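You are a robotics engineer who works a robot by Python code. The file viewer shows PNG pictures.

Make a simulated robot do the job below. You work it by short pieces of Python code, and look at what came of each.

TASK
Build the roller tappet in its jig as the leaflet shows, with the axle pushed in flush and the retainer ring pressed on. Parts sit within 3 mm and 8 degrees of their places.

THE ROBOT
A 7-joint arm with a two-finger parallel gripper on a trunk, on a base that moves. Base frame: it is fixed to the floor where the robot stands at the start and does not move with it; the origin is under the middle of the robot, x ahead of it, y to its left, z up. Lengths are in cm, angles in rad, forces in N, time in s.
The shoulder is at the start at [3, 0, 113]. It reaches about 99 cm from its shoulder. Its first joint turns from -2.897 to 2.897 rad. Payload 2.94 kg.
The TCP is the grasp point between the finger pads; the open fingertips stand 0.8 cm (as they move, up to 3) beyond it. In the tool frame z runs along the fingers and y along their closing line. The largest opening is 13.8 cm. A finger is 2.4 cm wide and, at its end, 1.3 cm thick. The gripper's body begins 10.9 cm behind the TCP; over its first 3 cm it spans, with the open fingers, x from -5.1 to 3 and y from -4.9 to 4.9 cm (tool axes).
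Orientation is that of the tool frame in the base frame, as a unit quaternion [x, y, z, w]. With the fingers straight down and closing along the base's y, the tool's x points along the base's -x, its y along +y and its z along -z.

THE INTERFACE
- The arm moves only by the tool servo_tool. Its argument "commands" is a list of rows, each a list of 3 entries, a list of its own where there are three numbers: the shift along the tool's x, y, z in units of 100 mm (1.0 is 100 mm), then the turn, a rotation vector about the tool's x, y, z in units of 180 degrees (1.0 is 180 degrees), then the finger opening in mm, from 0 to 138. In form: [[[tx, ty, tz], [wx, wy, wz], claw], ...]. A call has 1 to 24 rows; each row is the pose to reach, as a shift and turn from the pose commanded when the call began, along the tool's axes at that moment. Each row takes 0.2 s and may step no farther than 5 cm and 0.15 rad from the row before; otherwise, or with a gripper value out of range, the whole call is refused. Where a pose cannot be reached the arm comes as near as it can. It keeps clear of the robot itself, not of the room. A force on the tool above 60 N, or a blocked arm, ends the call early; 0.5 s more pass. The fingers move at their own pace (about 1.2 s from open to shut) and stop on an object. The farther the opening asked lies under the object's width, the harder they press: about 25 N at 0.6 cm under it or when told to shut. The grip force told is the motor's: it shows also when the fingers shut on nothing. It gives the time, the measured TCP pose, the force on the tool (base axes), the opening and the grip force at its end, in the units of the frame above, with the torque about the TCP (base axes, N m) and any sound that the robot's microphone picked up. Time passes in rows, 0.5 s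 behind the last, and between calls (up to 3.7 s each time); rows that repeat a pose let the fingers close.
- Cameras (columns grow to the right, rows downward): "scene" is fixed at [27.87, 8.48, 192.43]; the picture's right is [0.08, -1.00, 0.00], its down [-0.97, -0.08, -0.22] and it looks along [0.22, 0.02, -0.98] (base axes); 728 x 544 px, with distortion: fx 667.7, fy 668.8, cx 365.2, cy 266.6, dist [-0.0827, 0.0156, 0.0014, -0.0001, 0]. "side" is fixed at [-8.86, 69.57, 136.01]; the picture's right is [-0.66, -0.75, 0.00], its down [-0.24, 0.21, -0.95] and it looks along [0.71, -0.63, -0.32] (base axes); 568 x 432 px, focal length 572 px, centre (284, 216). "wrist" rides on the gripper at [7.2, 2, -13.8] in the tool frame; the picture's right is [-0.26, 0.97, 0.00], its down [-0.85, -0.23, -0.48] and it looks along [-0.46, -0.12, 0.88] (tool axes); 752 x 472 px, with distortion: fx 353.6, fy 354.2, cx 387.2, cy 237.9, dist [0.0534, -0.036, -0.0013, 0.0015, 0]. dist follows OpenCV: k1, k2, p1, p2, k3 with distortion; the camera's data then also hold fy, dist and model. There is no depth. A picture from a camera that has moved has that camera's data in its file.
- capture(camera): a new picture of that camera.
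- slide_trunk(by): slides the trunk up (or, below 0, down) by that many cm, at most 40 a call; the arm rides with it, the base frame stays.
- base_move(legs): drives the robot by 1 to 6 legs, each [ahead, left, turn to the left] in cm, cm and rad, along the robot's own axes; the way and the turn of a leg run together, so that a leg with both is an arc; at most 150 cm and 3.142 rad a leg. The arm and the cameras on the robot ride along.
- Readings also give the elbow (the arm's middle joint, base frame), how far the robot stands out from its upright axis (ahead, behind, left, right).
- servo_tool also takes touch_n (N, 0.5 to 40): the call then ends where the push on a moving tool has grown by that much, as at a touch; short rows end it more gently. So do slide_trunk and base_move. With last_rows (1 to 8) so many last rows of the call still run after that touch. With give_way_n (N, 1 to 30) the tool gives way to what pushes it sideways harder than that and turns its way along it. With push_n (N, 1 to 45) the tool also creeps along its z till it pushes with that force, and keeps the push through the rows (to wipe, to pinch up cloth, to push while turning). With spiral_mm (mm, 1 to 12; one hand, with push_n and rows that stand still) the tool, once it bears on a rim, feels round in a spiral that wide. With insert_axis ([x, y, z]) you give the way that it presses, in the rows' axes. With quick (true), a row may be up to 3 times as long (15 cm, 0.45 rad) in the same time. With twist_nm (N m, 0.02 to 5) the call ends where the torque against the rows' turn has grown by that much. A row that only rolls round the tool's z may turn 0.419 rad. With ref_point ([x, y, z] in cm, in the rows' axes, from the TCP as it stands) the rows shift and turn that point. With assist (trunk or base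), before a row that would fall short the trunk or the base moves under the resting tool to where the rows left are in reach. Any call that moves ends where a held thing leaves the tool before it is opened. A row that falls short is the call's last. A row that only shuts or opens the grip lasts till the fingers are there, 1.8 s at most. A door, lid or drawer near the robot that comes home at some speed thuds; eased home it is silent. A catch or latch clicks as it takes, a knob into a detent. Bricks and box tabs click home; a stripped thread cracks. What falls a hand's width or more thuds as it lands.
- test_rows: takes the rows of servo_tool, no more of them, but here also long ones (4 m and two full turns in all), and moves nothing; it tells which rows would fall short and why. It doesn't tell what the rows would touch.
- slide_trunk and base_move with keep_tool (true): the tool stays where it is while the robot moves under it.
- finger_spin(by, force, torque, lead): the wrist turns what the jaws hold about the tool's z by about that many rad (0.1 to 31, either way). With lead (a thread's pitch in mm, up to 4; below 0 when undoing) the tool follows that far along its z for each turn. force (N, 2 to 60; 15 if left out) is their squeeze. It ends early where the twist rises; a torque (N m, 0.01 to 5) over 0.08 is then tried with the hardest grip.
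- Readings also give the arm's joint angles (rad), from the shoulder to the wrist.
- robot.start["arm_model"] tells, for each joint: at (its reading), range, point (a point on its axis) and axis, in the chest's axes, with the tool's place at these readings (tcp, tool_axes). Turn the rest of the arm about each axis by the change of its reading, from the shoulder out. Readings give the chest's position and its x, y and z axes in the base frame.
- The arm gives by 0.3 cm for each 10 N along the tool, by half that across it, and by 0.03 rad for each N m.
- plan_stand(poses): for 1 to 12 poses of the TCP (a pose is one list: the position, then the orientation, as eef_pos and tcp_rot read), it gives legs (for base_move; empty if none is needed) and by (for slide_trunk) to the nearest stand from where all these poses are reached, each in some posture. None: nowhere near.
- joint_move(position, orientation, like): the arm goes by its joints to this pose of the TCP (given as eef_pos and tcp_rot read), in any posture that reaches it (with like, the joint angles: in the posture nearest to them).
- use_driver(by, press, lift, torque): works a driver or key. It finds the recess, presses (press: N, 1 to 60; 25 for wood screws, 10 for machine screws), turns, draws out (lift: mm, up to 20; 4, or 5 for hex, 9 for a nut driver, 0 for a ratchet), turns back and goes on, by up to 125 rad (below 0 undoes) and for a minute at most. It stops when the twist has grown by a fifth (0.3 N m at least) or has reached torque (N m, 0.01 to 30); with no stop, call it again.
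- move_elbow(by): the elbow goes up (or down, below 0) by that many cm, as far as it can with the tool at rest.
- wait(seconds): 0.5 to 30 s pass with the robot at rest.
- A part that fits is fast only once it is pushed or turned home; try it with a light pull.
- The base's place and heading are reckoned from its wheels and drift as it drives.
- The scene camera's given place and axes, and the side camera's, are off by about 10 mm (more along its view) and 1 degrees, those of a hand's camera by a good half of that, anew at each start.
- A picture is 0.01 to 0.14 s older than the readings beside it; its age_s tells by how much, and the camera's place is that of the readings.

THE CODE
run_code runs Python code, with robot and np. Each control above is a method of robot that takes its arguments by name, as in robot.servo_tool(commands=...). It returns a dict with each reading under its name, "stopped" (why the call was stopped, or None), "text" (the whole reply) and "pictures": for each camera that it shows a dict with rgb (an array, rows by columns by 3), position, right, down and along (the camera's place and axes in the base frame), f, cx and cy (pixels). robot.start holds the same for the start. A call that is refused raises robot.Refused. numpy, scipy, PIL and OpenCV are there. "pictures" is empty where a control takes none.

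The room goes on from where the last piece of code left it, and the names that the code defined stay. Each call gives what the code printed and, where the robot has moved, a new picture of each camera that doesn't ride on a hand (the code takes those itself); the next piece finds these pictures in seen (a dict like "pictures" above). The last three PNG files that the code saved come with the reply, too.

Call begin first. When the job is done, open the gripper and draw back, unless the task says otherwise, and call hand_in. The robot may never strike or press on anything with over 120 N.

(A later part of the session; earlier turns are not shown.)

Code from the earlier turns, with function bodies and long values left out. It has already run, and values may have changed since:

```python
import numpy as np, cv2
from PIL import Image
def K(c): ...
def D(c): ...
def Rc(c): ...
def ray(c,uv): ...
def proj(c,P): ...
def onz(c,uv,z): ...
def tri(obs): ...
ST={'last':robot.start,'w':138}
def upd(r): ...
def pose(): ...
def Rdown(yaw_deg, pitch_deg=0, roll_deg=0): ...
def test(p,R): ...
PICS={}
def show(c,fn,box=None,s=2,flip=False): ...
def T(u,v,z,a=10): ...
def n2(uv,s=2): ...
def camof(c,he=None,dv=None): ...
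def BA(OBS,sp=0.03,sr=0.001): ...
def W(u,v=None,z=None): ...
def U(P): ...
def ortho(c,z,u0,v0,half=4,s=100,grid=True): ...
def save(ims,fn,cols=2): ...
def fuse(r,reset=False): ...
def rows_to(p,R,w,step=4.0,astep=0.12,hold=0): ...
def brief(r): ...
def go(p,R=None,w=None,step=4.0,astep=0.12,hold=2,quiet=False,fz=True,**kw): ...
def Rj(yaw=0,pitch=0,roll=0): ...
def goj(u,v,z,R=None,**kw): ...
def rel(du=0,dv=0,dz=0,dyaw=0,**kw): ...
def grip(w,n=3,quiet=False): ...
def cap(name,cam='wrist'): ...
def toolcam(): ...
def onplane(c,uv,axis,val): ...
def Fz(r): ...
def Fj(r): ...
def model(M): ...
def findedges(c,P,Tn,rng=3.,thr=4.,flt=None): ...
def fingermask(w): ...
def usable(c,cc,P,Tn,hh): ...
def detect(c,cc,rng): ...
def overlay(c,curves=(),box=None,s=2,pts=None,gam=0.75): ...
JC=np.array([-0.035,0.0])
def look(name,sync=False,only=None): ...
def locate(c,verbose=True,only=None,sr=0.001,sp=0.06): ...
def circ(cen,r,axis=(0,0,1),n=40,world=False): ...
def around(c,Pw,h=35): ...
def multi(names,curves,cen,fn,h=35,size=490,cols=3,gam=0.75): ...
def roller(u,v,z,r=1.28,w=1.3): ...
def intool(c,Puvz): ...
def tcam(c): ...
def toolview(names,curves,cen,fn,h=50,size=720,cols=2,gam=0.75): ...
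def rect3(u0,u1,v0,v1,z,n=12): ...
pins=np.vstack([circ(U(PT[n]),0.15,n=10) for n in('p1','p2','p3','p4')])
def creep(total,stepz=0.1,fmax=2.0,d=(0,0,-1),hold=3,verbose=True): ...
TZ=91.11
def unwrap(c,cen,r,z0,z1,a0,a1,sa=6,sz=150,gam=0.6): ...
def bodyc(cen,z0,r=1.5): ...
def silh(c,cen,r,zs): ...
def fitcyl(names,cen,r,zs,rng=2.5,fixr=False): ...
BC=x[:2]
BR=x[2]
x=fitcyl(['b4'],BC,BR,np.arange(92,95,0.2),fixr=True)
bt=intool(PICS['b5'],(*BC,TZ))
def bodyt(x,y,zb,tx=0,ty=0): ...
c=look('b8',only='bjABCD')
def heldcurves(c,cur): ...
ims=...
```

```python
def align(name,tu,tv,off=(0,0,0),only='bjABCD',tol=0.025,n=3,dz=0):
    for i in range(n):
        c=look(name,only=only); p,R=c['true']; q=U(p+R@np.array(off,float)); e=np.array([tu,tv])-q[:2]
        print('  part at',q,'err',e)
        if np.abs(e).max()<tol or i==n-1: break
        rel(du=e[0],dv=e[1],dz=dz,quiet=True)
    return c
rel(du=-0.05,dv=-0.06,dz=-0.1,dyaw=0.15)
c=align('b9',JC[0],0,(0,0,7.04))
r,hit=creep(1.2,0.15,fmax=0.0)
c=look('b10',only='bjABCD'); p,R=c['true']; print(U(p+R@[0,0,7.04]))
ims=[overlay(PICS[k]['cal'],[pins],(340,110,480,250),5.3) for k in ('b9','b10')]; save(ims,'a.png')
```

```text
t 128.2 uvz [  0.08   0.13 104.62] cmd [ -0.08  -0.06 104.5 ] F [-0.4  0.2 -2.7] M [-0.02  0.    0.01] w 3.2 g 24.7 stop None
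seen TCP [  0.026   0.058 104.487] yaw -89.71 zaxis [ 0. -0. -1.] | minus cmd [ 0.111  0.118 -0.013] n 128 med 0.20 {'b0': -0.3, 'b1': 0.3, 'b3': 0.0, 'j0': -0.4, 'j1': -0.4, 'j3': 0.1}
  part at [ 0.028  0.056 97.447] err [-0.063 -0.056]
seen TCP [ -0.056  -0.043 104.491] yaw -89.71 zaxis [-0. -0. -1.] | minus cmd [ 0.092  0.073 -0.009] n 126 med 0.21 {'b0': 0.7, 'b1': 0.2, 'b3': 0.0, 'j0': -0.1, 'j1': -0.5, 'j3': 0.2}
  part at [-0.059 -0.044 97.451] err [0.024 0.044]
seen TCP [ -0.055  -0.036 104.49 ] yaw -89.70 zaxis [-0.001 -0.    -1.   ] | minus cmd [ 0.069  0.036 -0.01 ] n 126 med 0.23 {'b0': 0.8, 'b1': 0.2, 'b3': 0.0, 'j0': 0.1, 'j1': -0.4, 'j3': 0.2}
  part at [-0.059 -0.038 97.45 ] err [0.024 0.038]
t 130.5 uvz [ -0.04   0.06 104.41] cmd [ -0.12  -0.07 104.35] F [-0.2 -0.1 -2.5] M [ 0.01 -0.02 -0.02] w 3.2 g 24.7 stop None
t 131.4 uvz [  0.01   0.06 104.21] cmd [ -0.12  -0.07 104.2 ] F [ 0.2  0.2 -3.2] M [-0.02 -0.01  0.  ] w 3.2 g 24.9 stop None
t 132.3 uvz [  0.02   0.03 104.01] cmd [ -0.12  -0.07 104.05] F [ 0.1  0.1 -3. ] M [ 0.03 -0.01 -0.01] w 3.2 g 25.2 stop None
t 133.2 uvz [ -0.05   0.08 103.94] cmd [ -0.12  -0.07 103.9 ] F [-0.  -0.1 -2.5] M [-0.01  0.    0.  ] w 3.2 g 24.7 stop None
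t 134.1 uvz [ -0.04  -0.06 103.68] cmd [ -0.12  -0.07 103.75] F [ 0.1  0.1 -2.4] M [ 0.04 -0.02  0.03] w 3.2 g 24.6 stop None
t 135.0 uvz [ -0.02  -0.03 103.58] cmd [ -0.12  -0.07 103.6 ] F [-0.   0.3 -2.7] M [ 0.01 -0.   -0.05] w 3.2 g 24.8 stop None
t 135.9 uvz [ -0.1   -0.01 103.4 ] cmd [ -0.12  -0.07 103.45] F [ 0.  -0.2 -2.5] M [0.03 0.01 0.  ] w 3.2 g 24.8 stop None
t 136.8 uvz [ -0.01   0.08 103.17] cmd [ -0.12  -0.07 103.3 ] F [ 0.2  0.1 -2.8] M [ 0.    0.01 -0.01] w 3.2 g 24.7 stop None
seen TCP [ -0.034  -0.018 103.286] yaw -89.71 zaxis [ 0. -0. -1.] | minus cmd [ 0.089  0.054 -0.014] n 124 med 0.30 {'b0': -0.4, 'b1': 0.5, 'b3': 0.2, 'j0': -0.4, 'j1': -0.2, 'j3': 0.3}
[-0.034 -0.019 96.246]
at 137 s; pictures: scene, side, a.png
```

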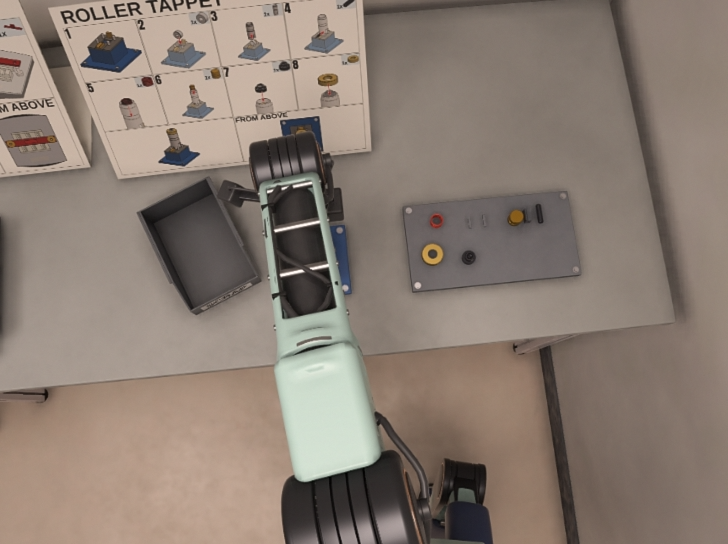

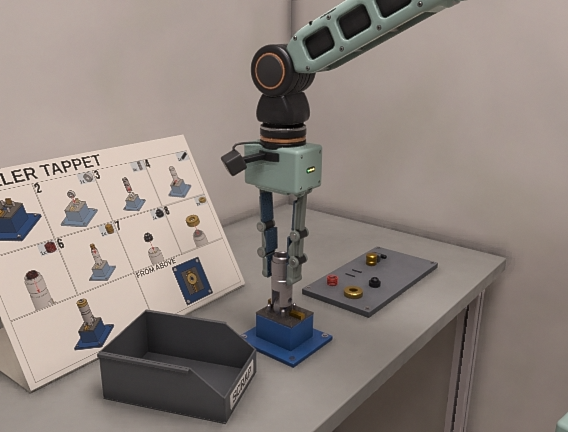

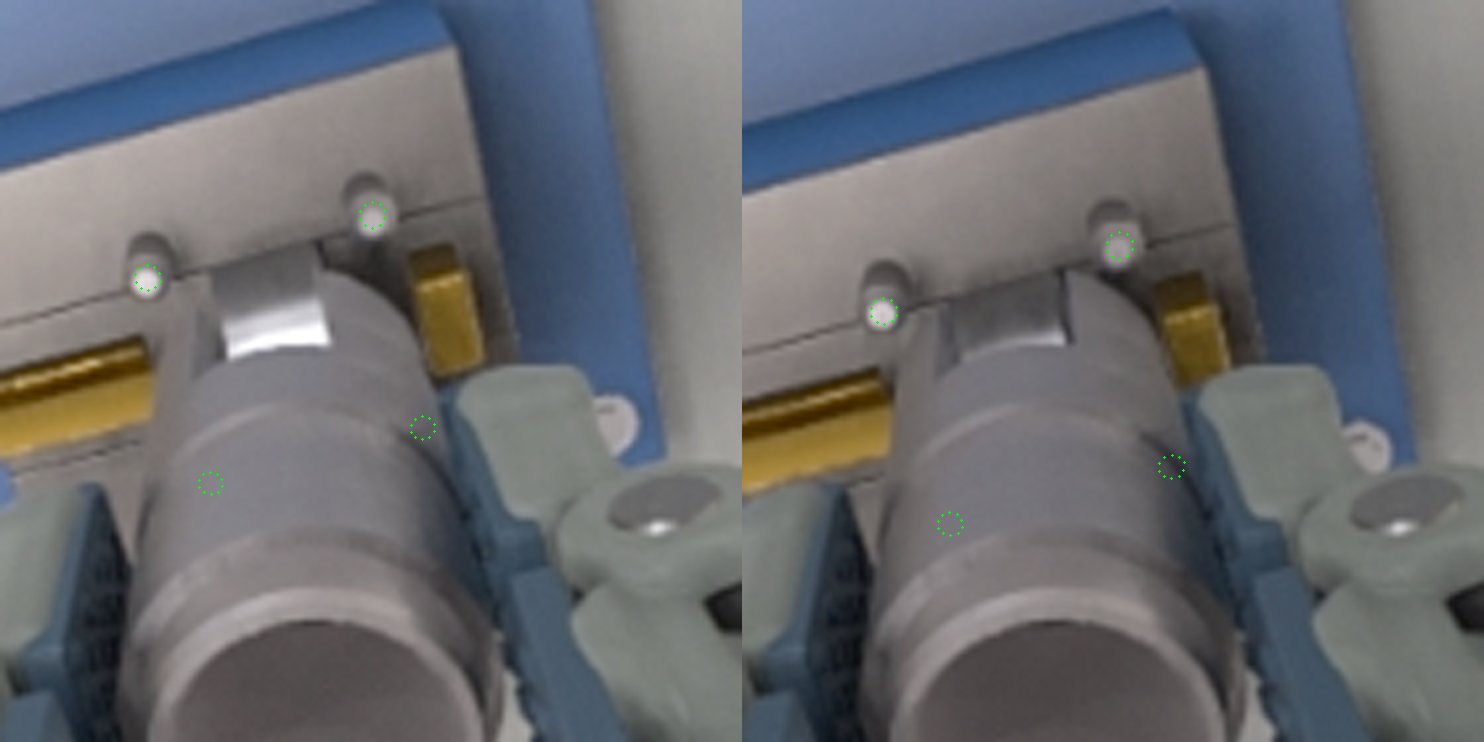

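```python
r,hit=creep(1.5,0.1,fmax=0.5)
c=look('b11',only='bjABCD'); p,R=c['true']; print(U(p+R@[0,0,7.04]))
ims=[overlay(PICS[k]['cal'],[pins],(340,110,480,250),5.3) for k in ('b10','b11')]; save(ims,'a.png')
```

```text
t 137.7 uvz [ -0.05   0.13 103.19] cmd [ -0.12  -0.07 103.2 ] F [-0.   0.2 -2.4] M [-0.01  0.    0.02] w 3.2 g 24.3 stop None
t 138.6 uvz [ -0.12   0.06 103.04] cmd [ -0.12  -0.07 103.1 ] F [-0.  -0.  -2.7] M [ 0.   -0.03 -0.02] w 3.2 g 24.7 stop None
t 139.5 uvz [ -0.05   0.07 103.02] cmd [ -0.12  -0.07 103.  ] F [ 0.1 -0.2 -2.7] M [-0.02 -0.01  0.05] w 3.2 g 24.3 stop None
t 140.4 uvz [ -0.03  -0.01 102.87] cmd [ -0.12  -0.07 102.9 ] F [ 0.1 -0.  -2.9] M [0.04 0.02 0.02] w 3.2 g 24.8 stop None
t 141.3 uvz [  0.05   0.17 102.89] cmd [ -0.12  -0.07 102.8 ] F [-0.1  0.  -2.7] M [-0.   -0.01  0.02] w 3.2 g 24.0 stop None
t 142.2 uvz [  0.05   0.06 102.71] cmd [ -0.12  -0.07 102.7 ] F [-0.1  0.4 -2.6] M [0.03 0.03 0.01] w 3.2 g 24.7 stop None
t 143.1 uvz [  0.09   0.17 102.53] cmd [ -0.12  -0.07 102.6 ] F [-0.3  0.  -2.5] M [ 0.01  0.02 -0.01] w 3.2 g 24.4 stop None
t 144.0 uvz [ -0.03   0.09 102.49] cmd [ -0.12  -0.07 102.5 ] F [-0.5 -0.3 -2.1] M [ 0.05  0.04 -0.03] w 3.2 g 24.7 stop None
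t 144.9 uvz [ -0.03   0.17 102.42] cmd [ -0.12  -0.07 102.4 ] F [-0.7  0.3 -2.5] M [-0.01  0.06  0.  ] w 3.2 g 24.7 stop None
t 145.8 uvz [ -0.     0.06 102.37] cmd [ -0.12  -0.07 102.3 ] F [ 0.   0.4 -2.4] M [-0.02  0.    0.01] w 3.2 g 24.8 stop None
t 146.7 uvz [  0.07   0.07 102.19] cmd [ -0.12  -0.07 102.2 ] F [-0.3 -0.  -2.5] M [-0.01  0.02 -0.01] w 3.2 g 24.4 stop None
t 147.6 uvz [ -0.01   0.   102.14] cmd [ -0.12  -0.07 102.1 ] F [ 0.1 -0.3 -2.8] M [0.   0.02 0.01] w 3.2 g 24.5 stop None
t 148.5 uvz [ -0.    -0.   102.14] cmd [ -0.12  -0.07 102.  ] F [-0.1 -0.1 -2.5] M [ 0.    0.   -0.03] w 3.2 g 25.1 stop None
t 149.4 uvz [  0.04   0.16 102.07] cmd [ -0.12  -0.07 101.9 ] F [ 0.2 -0.1 -0.8] M [-0.03  0.08  0.  ] w 3.2 g 24.0 stop None
t 150.3 uvz [  0.04   0.16 102.07] cmd [ -0.12  -0.07 101.8 ] F [-0.2 -0.2  2.1] M [-0.    0.09 -0.02] w 3.2 g 24.8 stop None
seen TCP [ -0.034   0.015 102.006] yaw -89.71 zaxis [-0.  0. -1.] | minus cmd [0.089 0.087 0.206] n 126 med 0.21 {'b0': 0.5, 'b1': 0.6, 'b3': 0.1, 'j0': 0.1, 'j1': -0.3, 'j3': 0.1}
[-0.034  0.017 94.966]
at 150 s; pictures: scene, side, a.png
```

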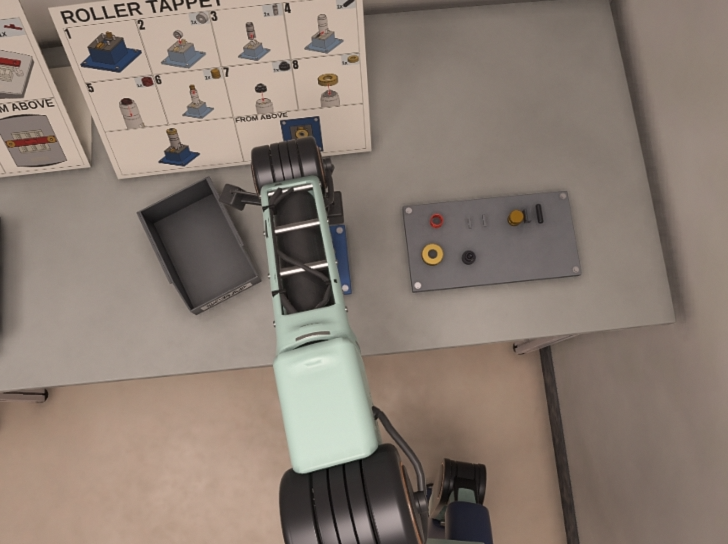

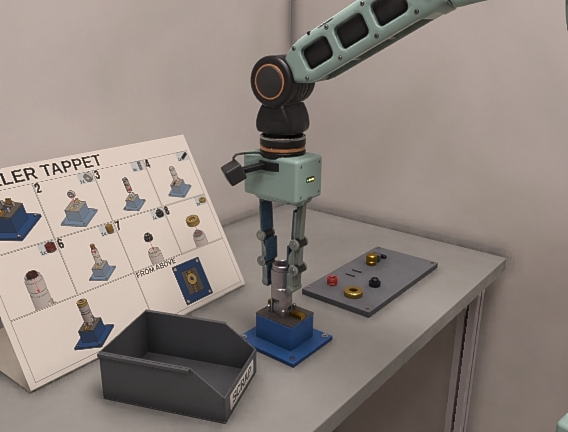

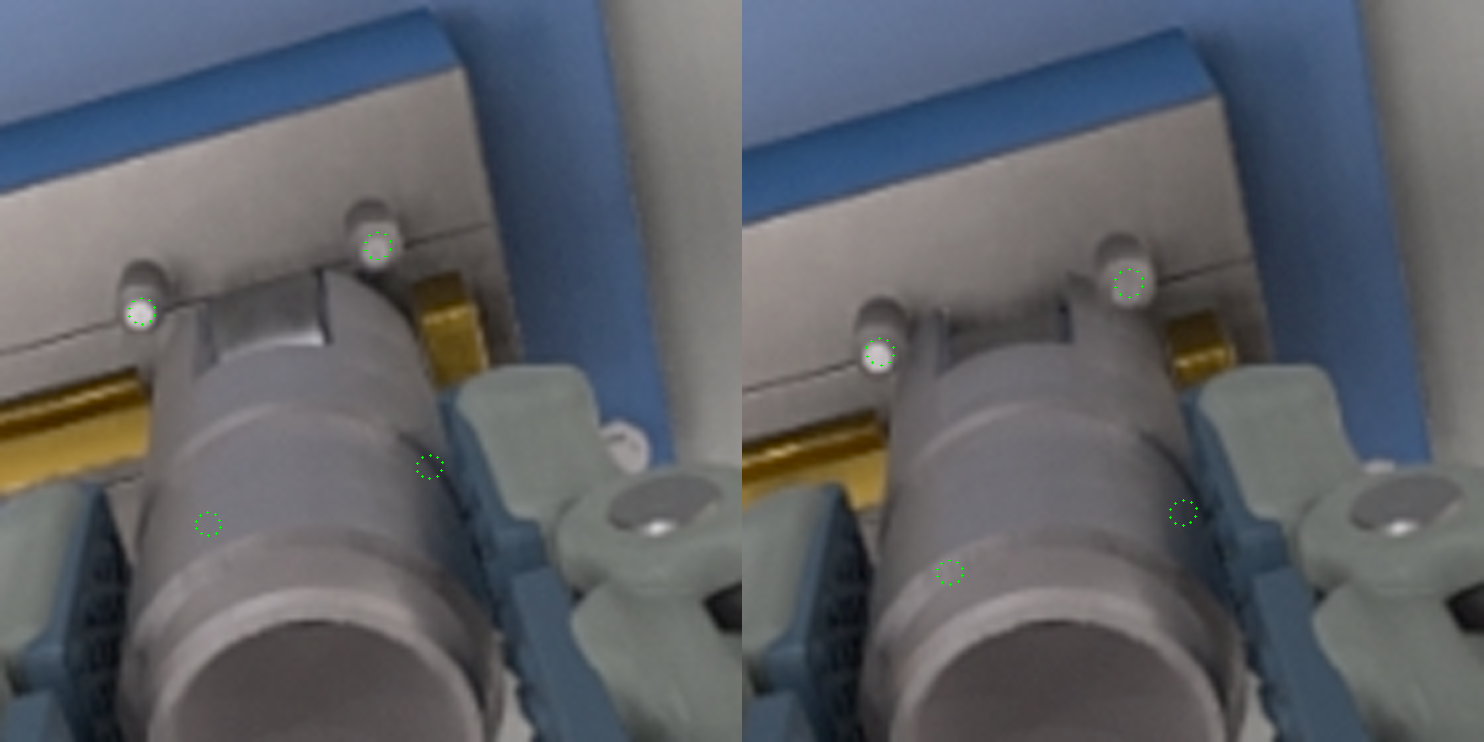

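```python
rel(dz=0.1)
grip(36,n=3); grip(50)
rel(dz=6,step=1.0)
goj(-3,0,109,Rj(-40,5),w=138,quiet=True)
goj(-5,0,107,Rj(9,20),quiet=True)
goj(-4,0,100.5,Rj(9,35))
print(ST['last']['joint angles'])
c=look('h0',only='bjABCD')
show(c,'a.png')
x=fitcyl(['h0'],JC,1.596,np.r_[np.arange(97.7,98.9,0.15),np.arange(100.2,101.7,0.15)],fixr=True)
save([unwrap(c['cal'],x[:2],BR,94.7,97.9,120,240,gam=1),overlay(c['cal'],[],around(c['cal'],W(-1.6,0,95.8),40),9)[120:600]],'b.png')
```

```text
t 151.0 uvz [ -0.07   0.   101.97] cmd [ -0.12  -0.07 101.9 ] F [0.2 0.2 0.3] M [ 0.02 -0.   -0.03] w 3.2 g 24.6 stop None
t 152.0 uvz [  0.02   0.01 101.91] cmd [ -0.12  -0.07 101.9 ] F [0.2 0.2 0.4] M [-0.    0.04  0.01] w 3.54 g 0.1 stop None
t 153.0 uvz [  0.03   0.01 101.91] cmd [ -0.12  -0.07 101.9 ] F [0.  0.1 0. ] M [ 0.01 -0.03  0.01] w 4.97 g 0.1 stop None
t 154.7 uvz [ -0.23   0.05 107.99] cmd [ -0.12  -0.07 107.9 ] F [0.  0.  0.4] M [-0.04 -0.01  0.  ] w 4.97 g 0.1 stop None
t 160.2 uvz [ -3.89  -0.05 100.39] cmd [ -3.99  -0.01 100.49] F [ 0.1 -0.2 -0.1] M [0.04 0.01 0.02] w 13.76 g 0.0 stop None
[-0.581, 0.108, -0.182, 2.375, -0.353, 0.051, 0.41]
seen TCP [ -3.965  -0.009 100.554] yaw 8.94 zaxis [ 0.567  0.089 -0.819] | minus cmd [ 0.021 -0.003  0.067] n 242 med 0.19 {'b0': 0.2, 'b1': 0.1, 'b2': 0.3, 'b3': 0.5, 'j0': -0.0, 'j1': 0.6, 'j2': 0.1}
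cyl [-0.105 -0.01   1.596] med 0.12015487204846236 35
Traceback (most recent call last):
  File "code34", line 12, in <module>
    save([unwrap(c['cal'],x[:2],BR,94.7,97.9,120,240,gam=1),overlay(c['cal'],[],around(c['cal'],W(-1.6,0,95.8),40),9)[120:600]],'b.png')
    ~~~~^^^^^^^^^^^^^^^^^^^^^^^^^^^^^^^^^^^^^^^^^^^^^^^^^^^^^^^^^^^^^^^^^^^^^^^^^^^^^^^^^^^^^^^^^^^^^^^^^^^^^^^^^^^^^^^^^^^^^^^^^^^^^^^^
  File "code12", line 32, in save
    rows=[np.hstack(ims[i:i+cols]+[np.zeros_like(ims[0])]*(cols-len(ims[i:i+cols]))) for i in range(0,len(ims),cols)]
          ~~~~~~~~~^^^^^^^^^^^^^^^^^^^^^^^^^^^^^^^^^^^^^^^^^^^^^^^^^^^^^^^^^^^^^^^^^
ValueError: all the input array dimensions except for the concatenation axis must match exactly, but along dimension 0, the array at index 0 has size 481 and the array at index 1 has size 480
at 160 s; pictures: scene, side, a.png
```

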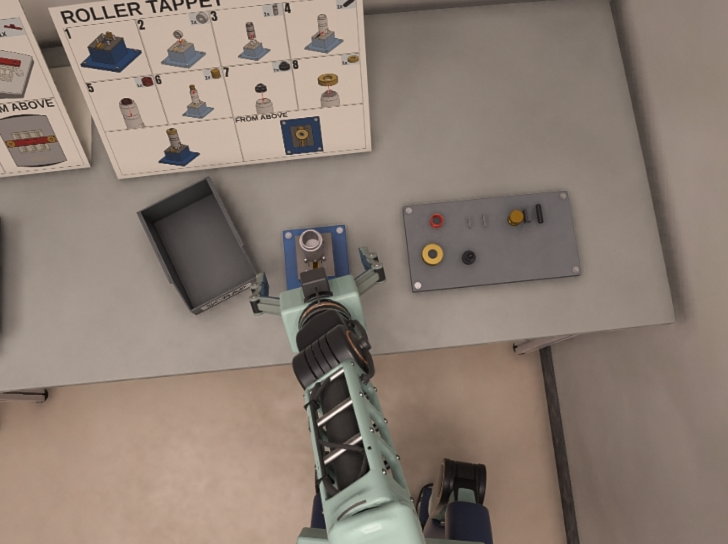

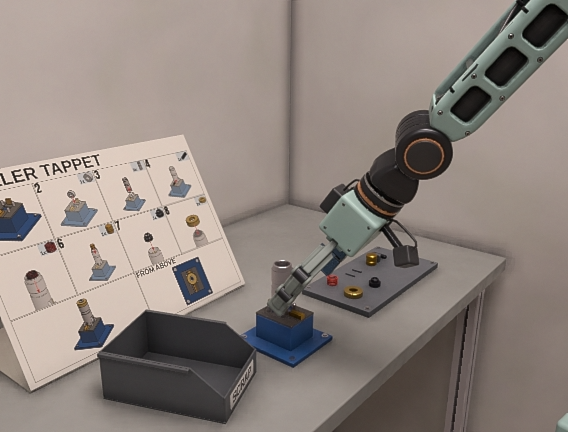

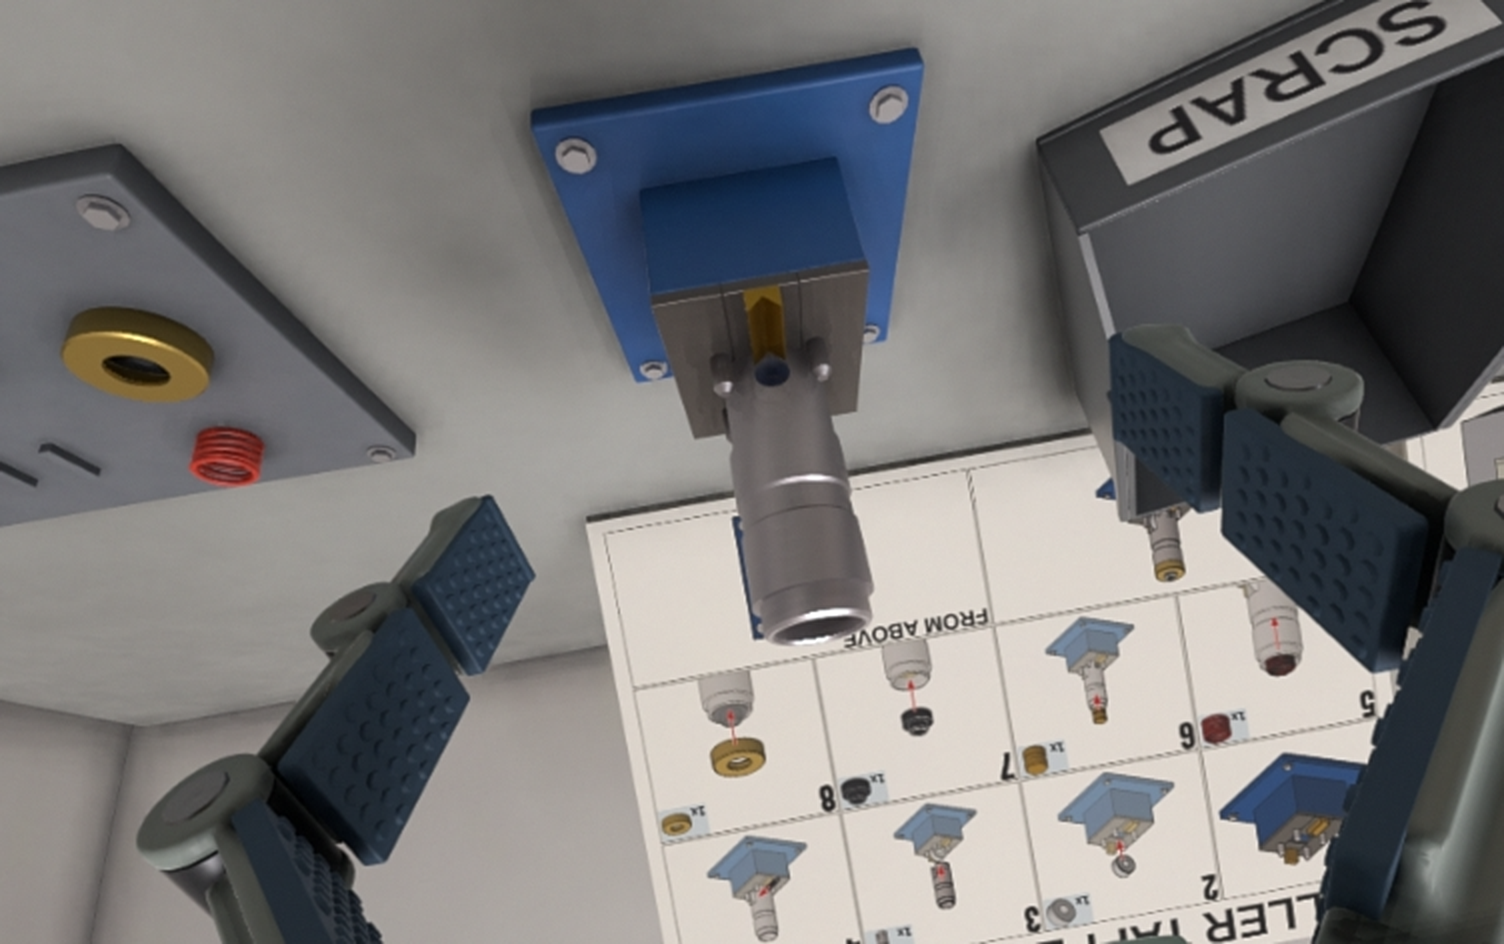

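```python
def save(ims,fn,cols=2):
    h=max(a.shape[0] for a in ims);w=max(a.shape[1] for a in ims); rows=(len(ims)+cols-1)//cols
    out=np.zeros((h*rows,w*cols,3),np.uint8)
    for i,a in enumerate(ims): out[i//cols*h:i//cols*h+a.shape[0],i%cols*w:i%cols*w+a.shape[1]]=a
    Image.fromarray(out).save(fn)
def vplane(c,axis,val,a0,z0,half=1.5,s=240,gam=0.6):
    n=int(2*half*s); a=(np.arange(n)+0.5)/s-half; aa,zz=np.meshgrid(a0-a,z0-a)
    q=np.stack([np.full(n*n,val),aa.ravel(),zz.ravel()],1) if axis==0 else np.stack([aa.ravel(),np.full(n*n,val),zz.ravel()],1)
    m=proj(c,W(q)).reshape(n,n,2).astype(np.float32); im=cv2.remap(c['rgb'],m[...,0],m[...,1],cv2.INTER_CUBIC)
    im=np.ascontiguousarray((255*(im/255.)**gam).astype(np.uint8))
    for z in np.arange(np.ceil((z0-half)*2)/2,z0+half,0.5):
        y=int((z0+half-z)*s); cv2.putText(im,'%.1f'%z,(2,y+4),0,0.45,(0,255,0),1)
        for h in np.arange(np.ceil((a0-half)*2)/2,a0+half,0.5):
            x=int((a0+half-h)*s); cv2.drawMarker(im,(x,y),(0,255,0),cv2.MARKER_CROSS,7,1); cv2.putText(im,'%.1f'%h,(x-10,12),0,0.45,(0,255,0),1)
    return im
c=PICS['h0']
save([vplane(c['cal'],0,-1.6,0,95.8),vplane(c['cal'],0,-4.02,0,95.5)],'b.png')
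goj(-6,0,107,Rj(9,15))
goj(-2,-15,109,Rj(-30,0),w=60)
print(ST['last']['joint angles'])
```

```text
t 161.5 uvz [ -6.07   0.13 106.96] cmd [ -6.01   0.02 107.  ] F [-0.2  0.1  0.7] M [ 0.01 -0.02 -0.01] w 13.76 g 0.1 stop None
t 163.4 uvz [ -1.8  -15.06 108.96] cmd [ -1.98 -15.01 109.  ] F [ 0.2 -0.1  0.3] M [ 0.03 -0.03  0.  ] w 6.0 g 0.0 stop None
[-0.129, 0.326, -0.075, 1.625, 0.024, 1.192, 0.389]
at 163 s; pictures: scene, side, b.png
```

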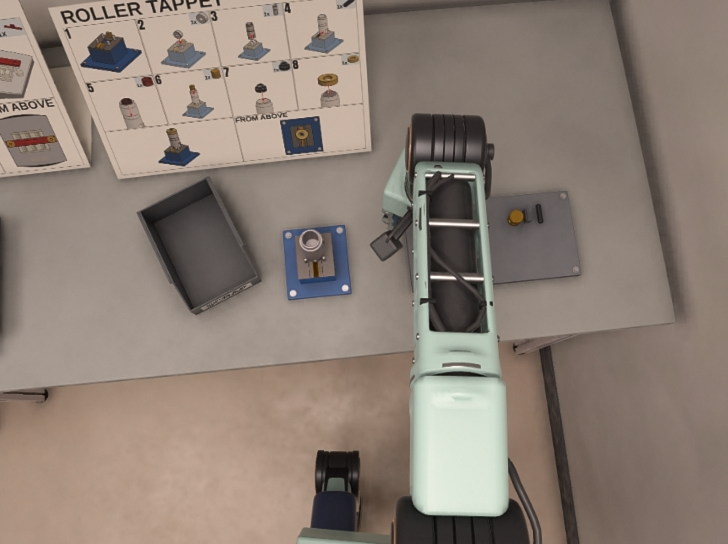

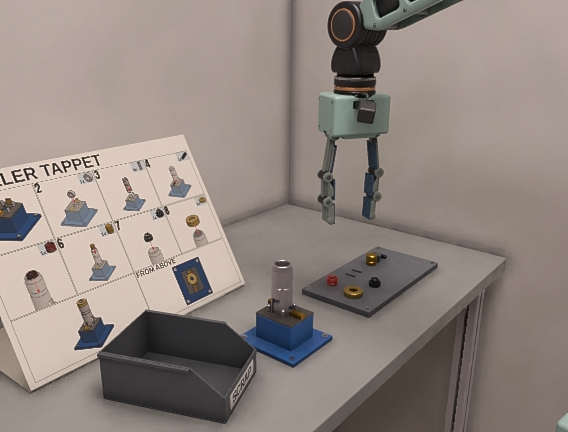

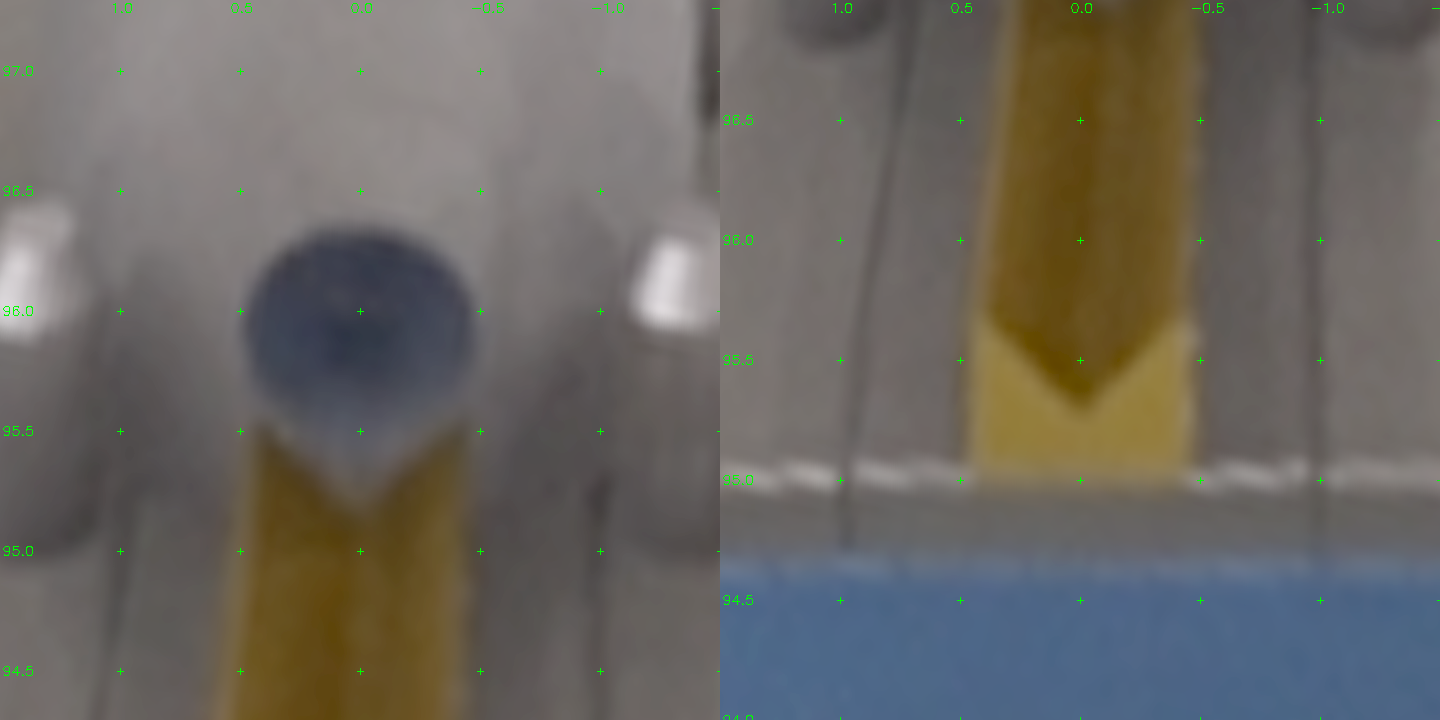

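```python
goj(3.45,-36.2,99,Rj(-90),w=44)
c=look('a0',sync=True)
def axle(u,v,z,L=3.1,r=0.4,yaw=0):
    a=np.array([np.cos(np.radians(yaw)),np.sin(np.radians(yaw)),0]); o=np.array([u,v,z]); n=np.array([-a[1],a[0],0])
    return [circ(o-a*L/2,r,a,16),circ(o+a*L/2,r,a,16),W(np.array([o+a*s for s in np.linspace(-L/2,L/2,12)]))]
for k in ('b0','b2','b6'): pass
multi(['a0','b0','b2','t1','t3','t2'],axle(3.45,-36.18,91.51),W(3.45,-36.2,91.5),'a.png',h=36,gam=0.55)
```

```text
t 165.7 uvz [  3.35 -36.22  99.06] cmd [  3.44 -36.2   99.01] F [ 0.2 -0.9  0.1] M [ 0.   -0.03  0.  ] w 4.4 g 0.1 stop None
seen TCP [  3.541 -36.145  99.103] yaw -90.03 zaxis [ 0.     0.002 -1.   ] | minus cmd [0.103 0.057 0.096] n 83 med 0.30 {'t0': -0.4, 't1': 0.9, 't3': 0.3}
at 166 s; pictures: scene, side, a.png
```

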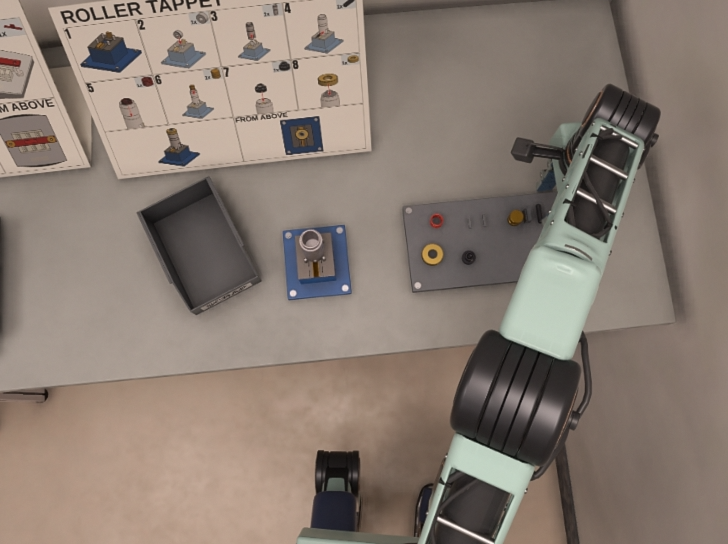

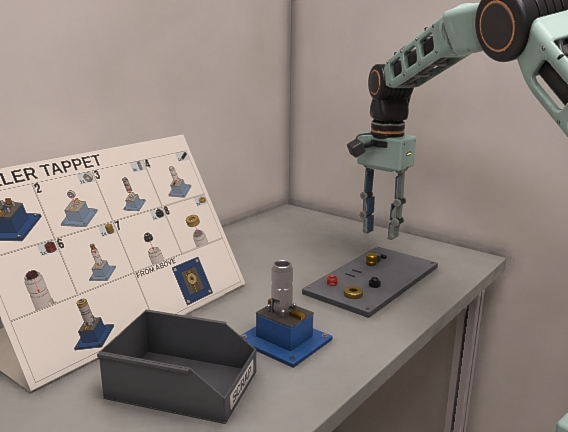

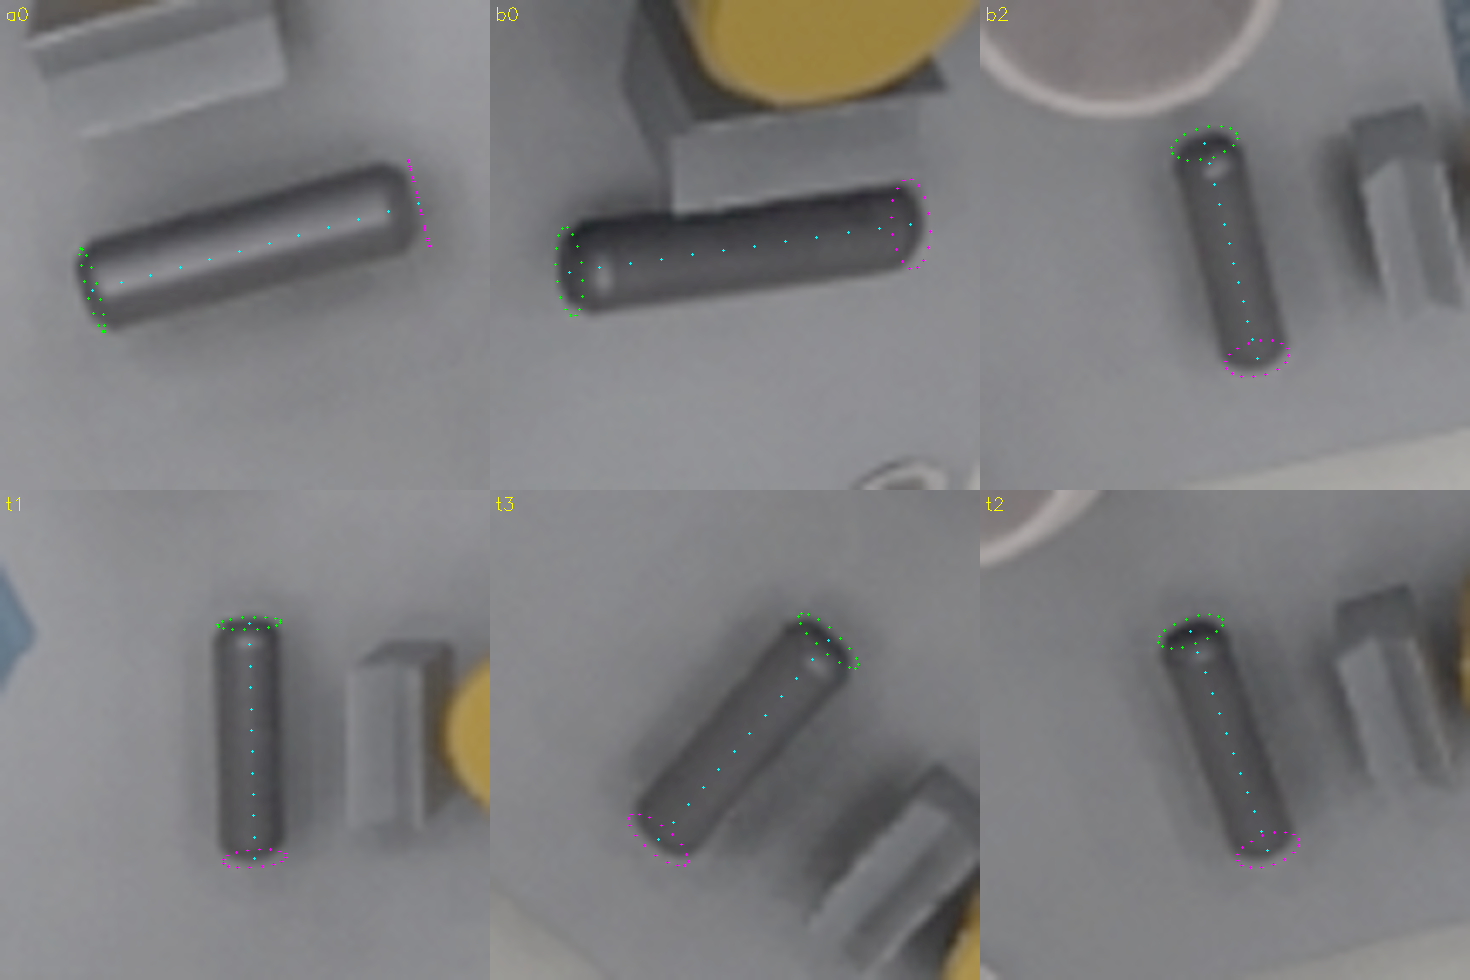

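```python
goj(3.43,-36.3,95.2,Rj(-90),step=0.8,fz=False)
c=align('a1',3.43,-36.3,only=None,tol=0.04,n=2)
z=U(c['true'][0])[2]
rel(dz=94.3-z,step=0.2)
c=look('a2')
multi(['a1','a2'],axle(3.43,-36.2,91.51),W(3.45,-36.2,92),'a.png',h=70,gam=0.55,size=740,cols=2)
```

```text
t 167.2 uvz [  3.38 -36.27  95.16] cmd [  3.43 -36.3   95.2 ] F [-0.2  0.  -0.4] M [ 0.01 -0.03 -0.01] w 4.4 g 0.0 stop None
seen TCP [  3.443 -36.19   95.21 ] yaw -89.99 zaxis [ 0.     0.001 -1.   ] | minus cmd [0.013 0.11  0.01 ] n 69 med 0.16 {'t0': -0.1, 't1': 0.2, 't3': 0.1}
  part at [  3.443 -36.19   95.21 ] err [-0.013 -0.11 ]
seen TCP [  3.434 -36.31   95.233] yaw -89.88 zaxis [ 0.001 -0.    -1.   ] | minus cmd [0.017 0.099 0.033] n 69 med 0.17 {'t0': 0.0, 't1': 0.2, 't3': 0.1}
  part at [  3.434 -36.31   95.233] err [-0.004  0.01 ]
t 169.3 uvz [  3.38 -36.37  94.34] cmd [  3.42 -36.41  94.27] F [ 0.2  0.1 -0.2] M [-0.01 -0.02  0.02] w 4.4 g 0.0 stop None
seen TCP [  3.451 -36.33   94.32 ] yaw -89.90 zaxis [ 0.001 -0.001 -1.   ] | minus cmd [0.034 0.08  0.054] n 66 med 0.07 {'t0': -0.0, 't1': 0.2, 't3': 0.0}
at 169 s; pictures: scene, side, a.png
```

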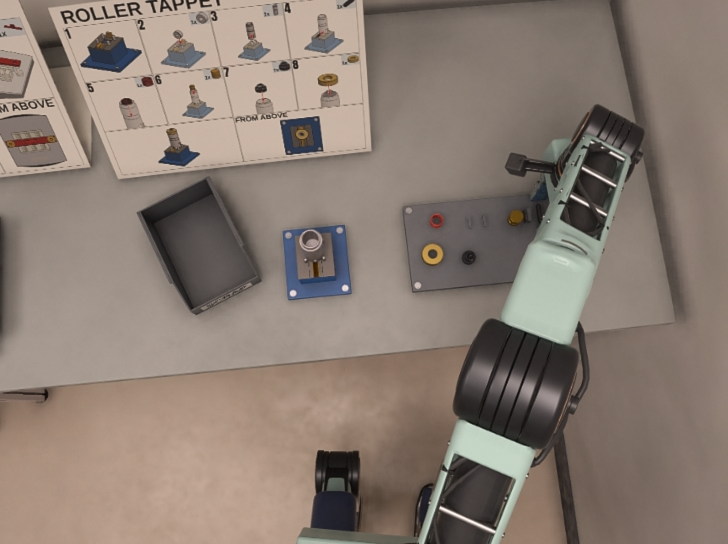

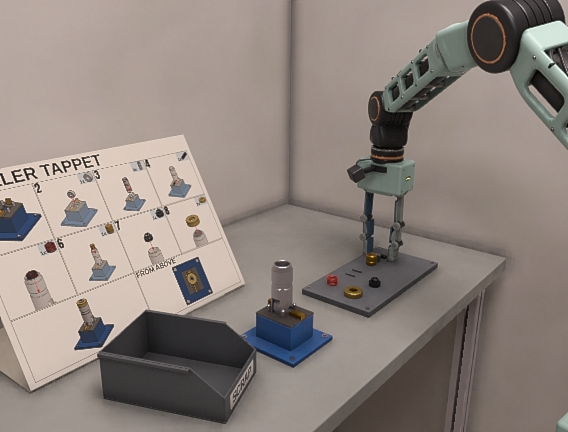

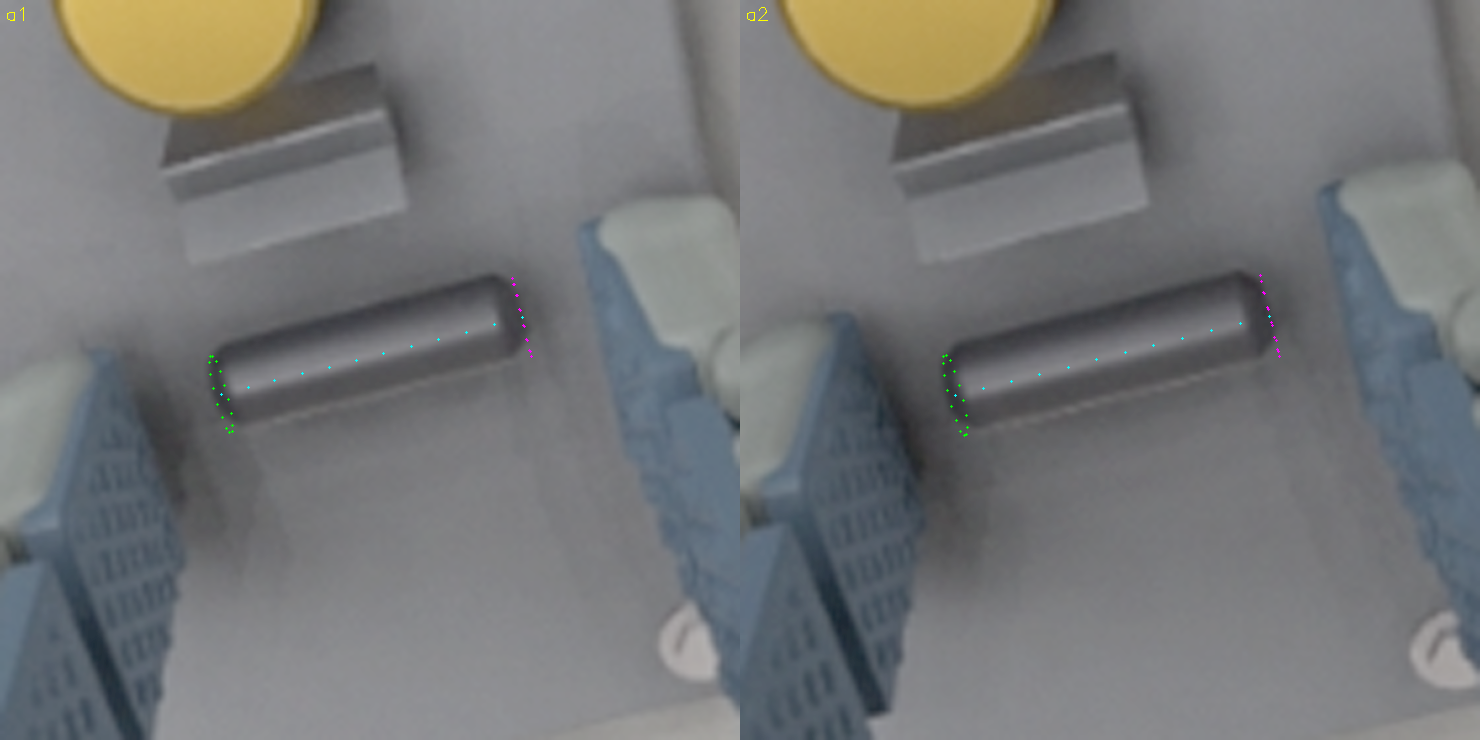

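```python
rel(dz=-0.13)
grip(35); grip(27,n=5)
c=look('a3'); at=intool(c,(3.43,-36.2,91.51)); print(at)
rel(dz=0.6,step=0.2); rel(dz=2.5,step=1)
c=look('a4')
toolview(['a3','a4'],[circ([at[0],s*1.55,at[2]],0.4,(0,1,0),16,world=True) for s in(-1,1)],at,'a.png',h=60,gam=0.55)
```

```text
t 170.0 uvz [  3.38 -36.38  94.3 ] cmd [  3.42 -36.41  94.14] F [0.2 0.2 1.6] M [ 0.02  0.04 -0.02] w 4.4 g 0.0 stop None
t 171.0 uvz [  3.37 -36.38  94.3 ] cmd [  3.42 -36.41  94.14] F [ 0.1 -0.1  2. ] M [ 0.02  0.04 -0.02] w 3.47 g 0.0 stop None
t 172.4 uvz [  3.36 -36.44  94.04] cmd [  3.42 -36.41  94.14] F [-0.2 -0.1  2.6] M [-0.01  0.    0.02] w 3.07 g 14.7 stop None
seen TCP [  3.442 -36.377  94.221] yaw -89.89 zaxis [-0.001  0.001 -1.   ] | minus cmd [0.025 0.033 0.084] n 75 med 0.48 {'t0': 0.0, 't1': 0.3, 't3': 0.6}
[ 0.175 -0.009  2.711]
t 173.5 uvz [  3.42 -36.36  94.64] cmd [  3.42 -36.41  94.74] F [ 0.1 -0.3 -0.2] M [ 0.01 -0.02 -0.03] w 3.07 g 14.4 stop None
t 174.6 uvz [  3.53 -36.44  97.23] cmd [  3.42 -36.41  97.24] F [-0.1 -0.1 -0.1] M [ 0.01 -0.02  0.02] w 3.07 g 14.3 stop None
seen TCP [  3.459 -36.374  97.252] yaw -89.89 zaxis [-0.001  0.001 -1.   ] | minus cmd [0.042 0.036 0.015] n 79 med 0.40 {'t0': -0.1, 't1': 0.1, 't3': 0.5}
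at 175 s; pictures: scene, side, a.png
```

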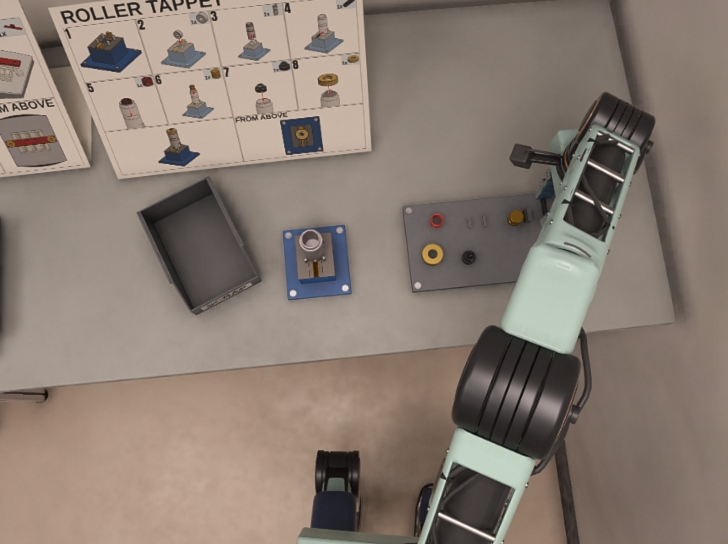

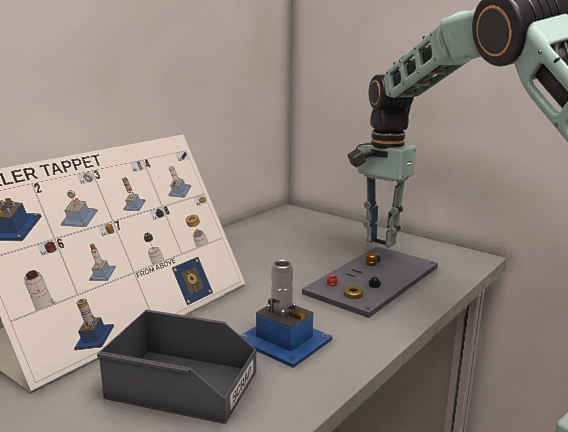

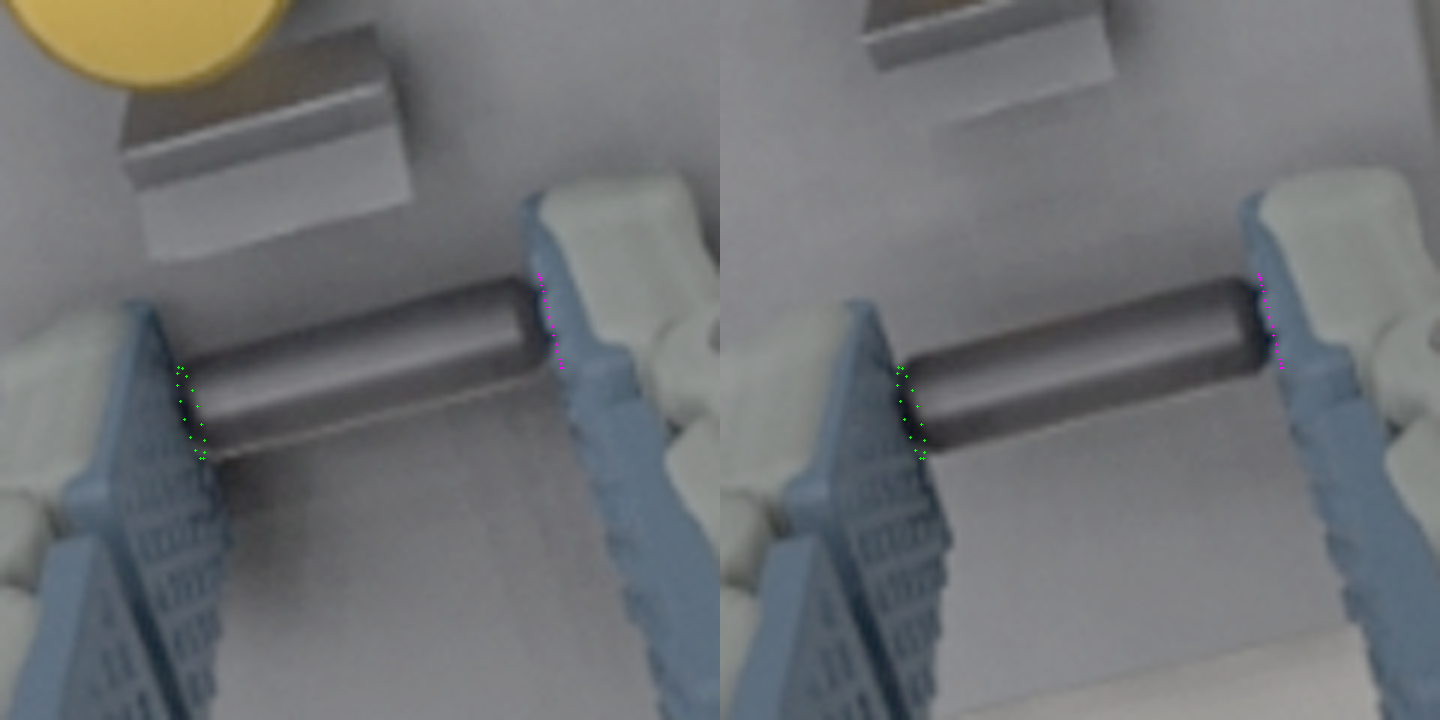

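```python
rel(du=-6.4,dv=3.2,step=2)
rel(dz=-2.6,step=0.6)
r,hit=creep(0.8,0.08,fmax=1.2)
c=look('a5')
if hit:
    grip(35,n=4); grip(40); c=look('a6'); rel(dz=1,step=0.25); rel(dz=2); c=look('a7')
    multi(['a5','a6','a7'],axle(-2.97,-33.0,91.51),W(-3,-33,91.5),'a.png',h=55,gam=0.55)
```

```text
t 175.9 uvz [ -3.02 -33.19  97.14] cmd [ -2.98 -33.21  97.24] F [-0.3  0.2 -0.3] M [ 0.01 -0.01  0.05] w 3.07 g 14.9 stop None
t 177.4 uvz [ -3.02 -33.27  94.55] cmd [ -2.98 -33.21  94.64] F [-0.3  0.2 -0.2] M [ 0.01  0.02 -0.01] w 3.07 g 14.7 stop None
t 178.3 uvz [ -2.97 -33.32  94.55] cmd [ -2.98 -33.21  94.56] F [-0.1 -0.  -0.3] M [-0.01 -0.02  0.03] w 3.07 g 14.3 stop None
t 179.2 uvz [ -2.96 -33.33  94.56] cmd [ -2.98 -33.21  94.48] F [ 0.1 -0.  -0.2] M [-0.02  0.   -0.01] w 3.07 g 14.3 stop None
t 180.1 uvz [ -2.93 -33.2   94.22] cmd [ -2.98 -33.21  94.4 ] F [-0.  -0.3 -0.1] M [0.04 0.02 0.01] w 3.07 g 14.8 stop None
t 181.0 uvz [ -3.08 -33.16  94.06] cmd [ -2.98 -33.21  94.32] F [-0.1 -0.5 -0.2] M [-0.01  0.    0.  ] w 3.07 g 14.6 stop None
t 181.9 uvz [ -3.07 -33.16  94.07] cmd [ -2.98 -33.21  94.24] F [ 0.4  0.  -0.1] M [ 0.02  0.02 -0.01] w 3.07 g 14.4 stop None
t 182.8 uvz [ -3.07 -33.17  94.03] cmd [ -2.98 -33.21  94.16] F [0.4 0.  1.3] M [ 0.02 -0.02 -0.02] w 3.07 g 13.7 stop None
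seen TCP [ -3.006 -33.149  94.195] yaw -89.91 zaxis [-0. -0. -1.] | minus cmd [-0.023  0.061  0.038] n 85 med 0.09 {'t0': -0.1, 't1': 0.0, 't3': 0.0}
t 184.0 uvz [ -3.05 -33.16  94.05] cmd [ -2.98 -33.21  94.16] F [0.5 0.1 2.7] M [ 0.01 -0.02 -0.01] w 3.51 g 0.1 stop None
t 185.2 uvz [ -3.04 -33.16  94.05] cmd [ -2.98 -33.21  94.16] F [ 0.5 -0.1  2.6] M [0.   0.02 0.02] w 4.0 g 0.0 stop None
seen TCP [ -2.971 -33.144  94.213] yaw -89.93 zaxis [ 0. -0. -1.] | minus cmd [0.012 0.066 0.056] n 72 med 0.09 {'t0': -0.2, 't1': 0.1, 't3': 0.0}
t 186.6 uvz [ -3.   -33.14  95.09] cmd [ -2.98 -33.21  95.16] F [ 0.  -0.1 -0.1] M [ 0.02 -0.02  0.02] w 4.0 g 0.0 stop None
t 187.3 uvz [ -2.97 -33.18  96.99] cmd [ -2.98 -33.21  97.16] F [-0.5  0.   0.4] M [0.   0.   0.02] w 4.0 g 0.1 stop None
seen TCP [ -2.966 -33.209  97.078] yaw -89.91 zaxis [ 0.001 -0.    -1.   ] | minus cmd [ 0.017  0.    -0.079] n 79 med 0.18 {'t0': -0.1, 't1': -0.1, 't3': 0.2}
at 187 s; pictures: scene, side, a.png
```

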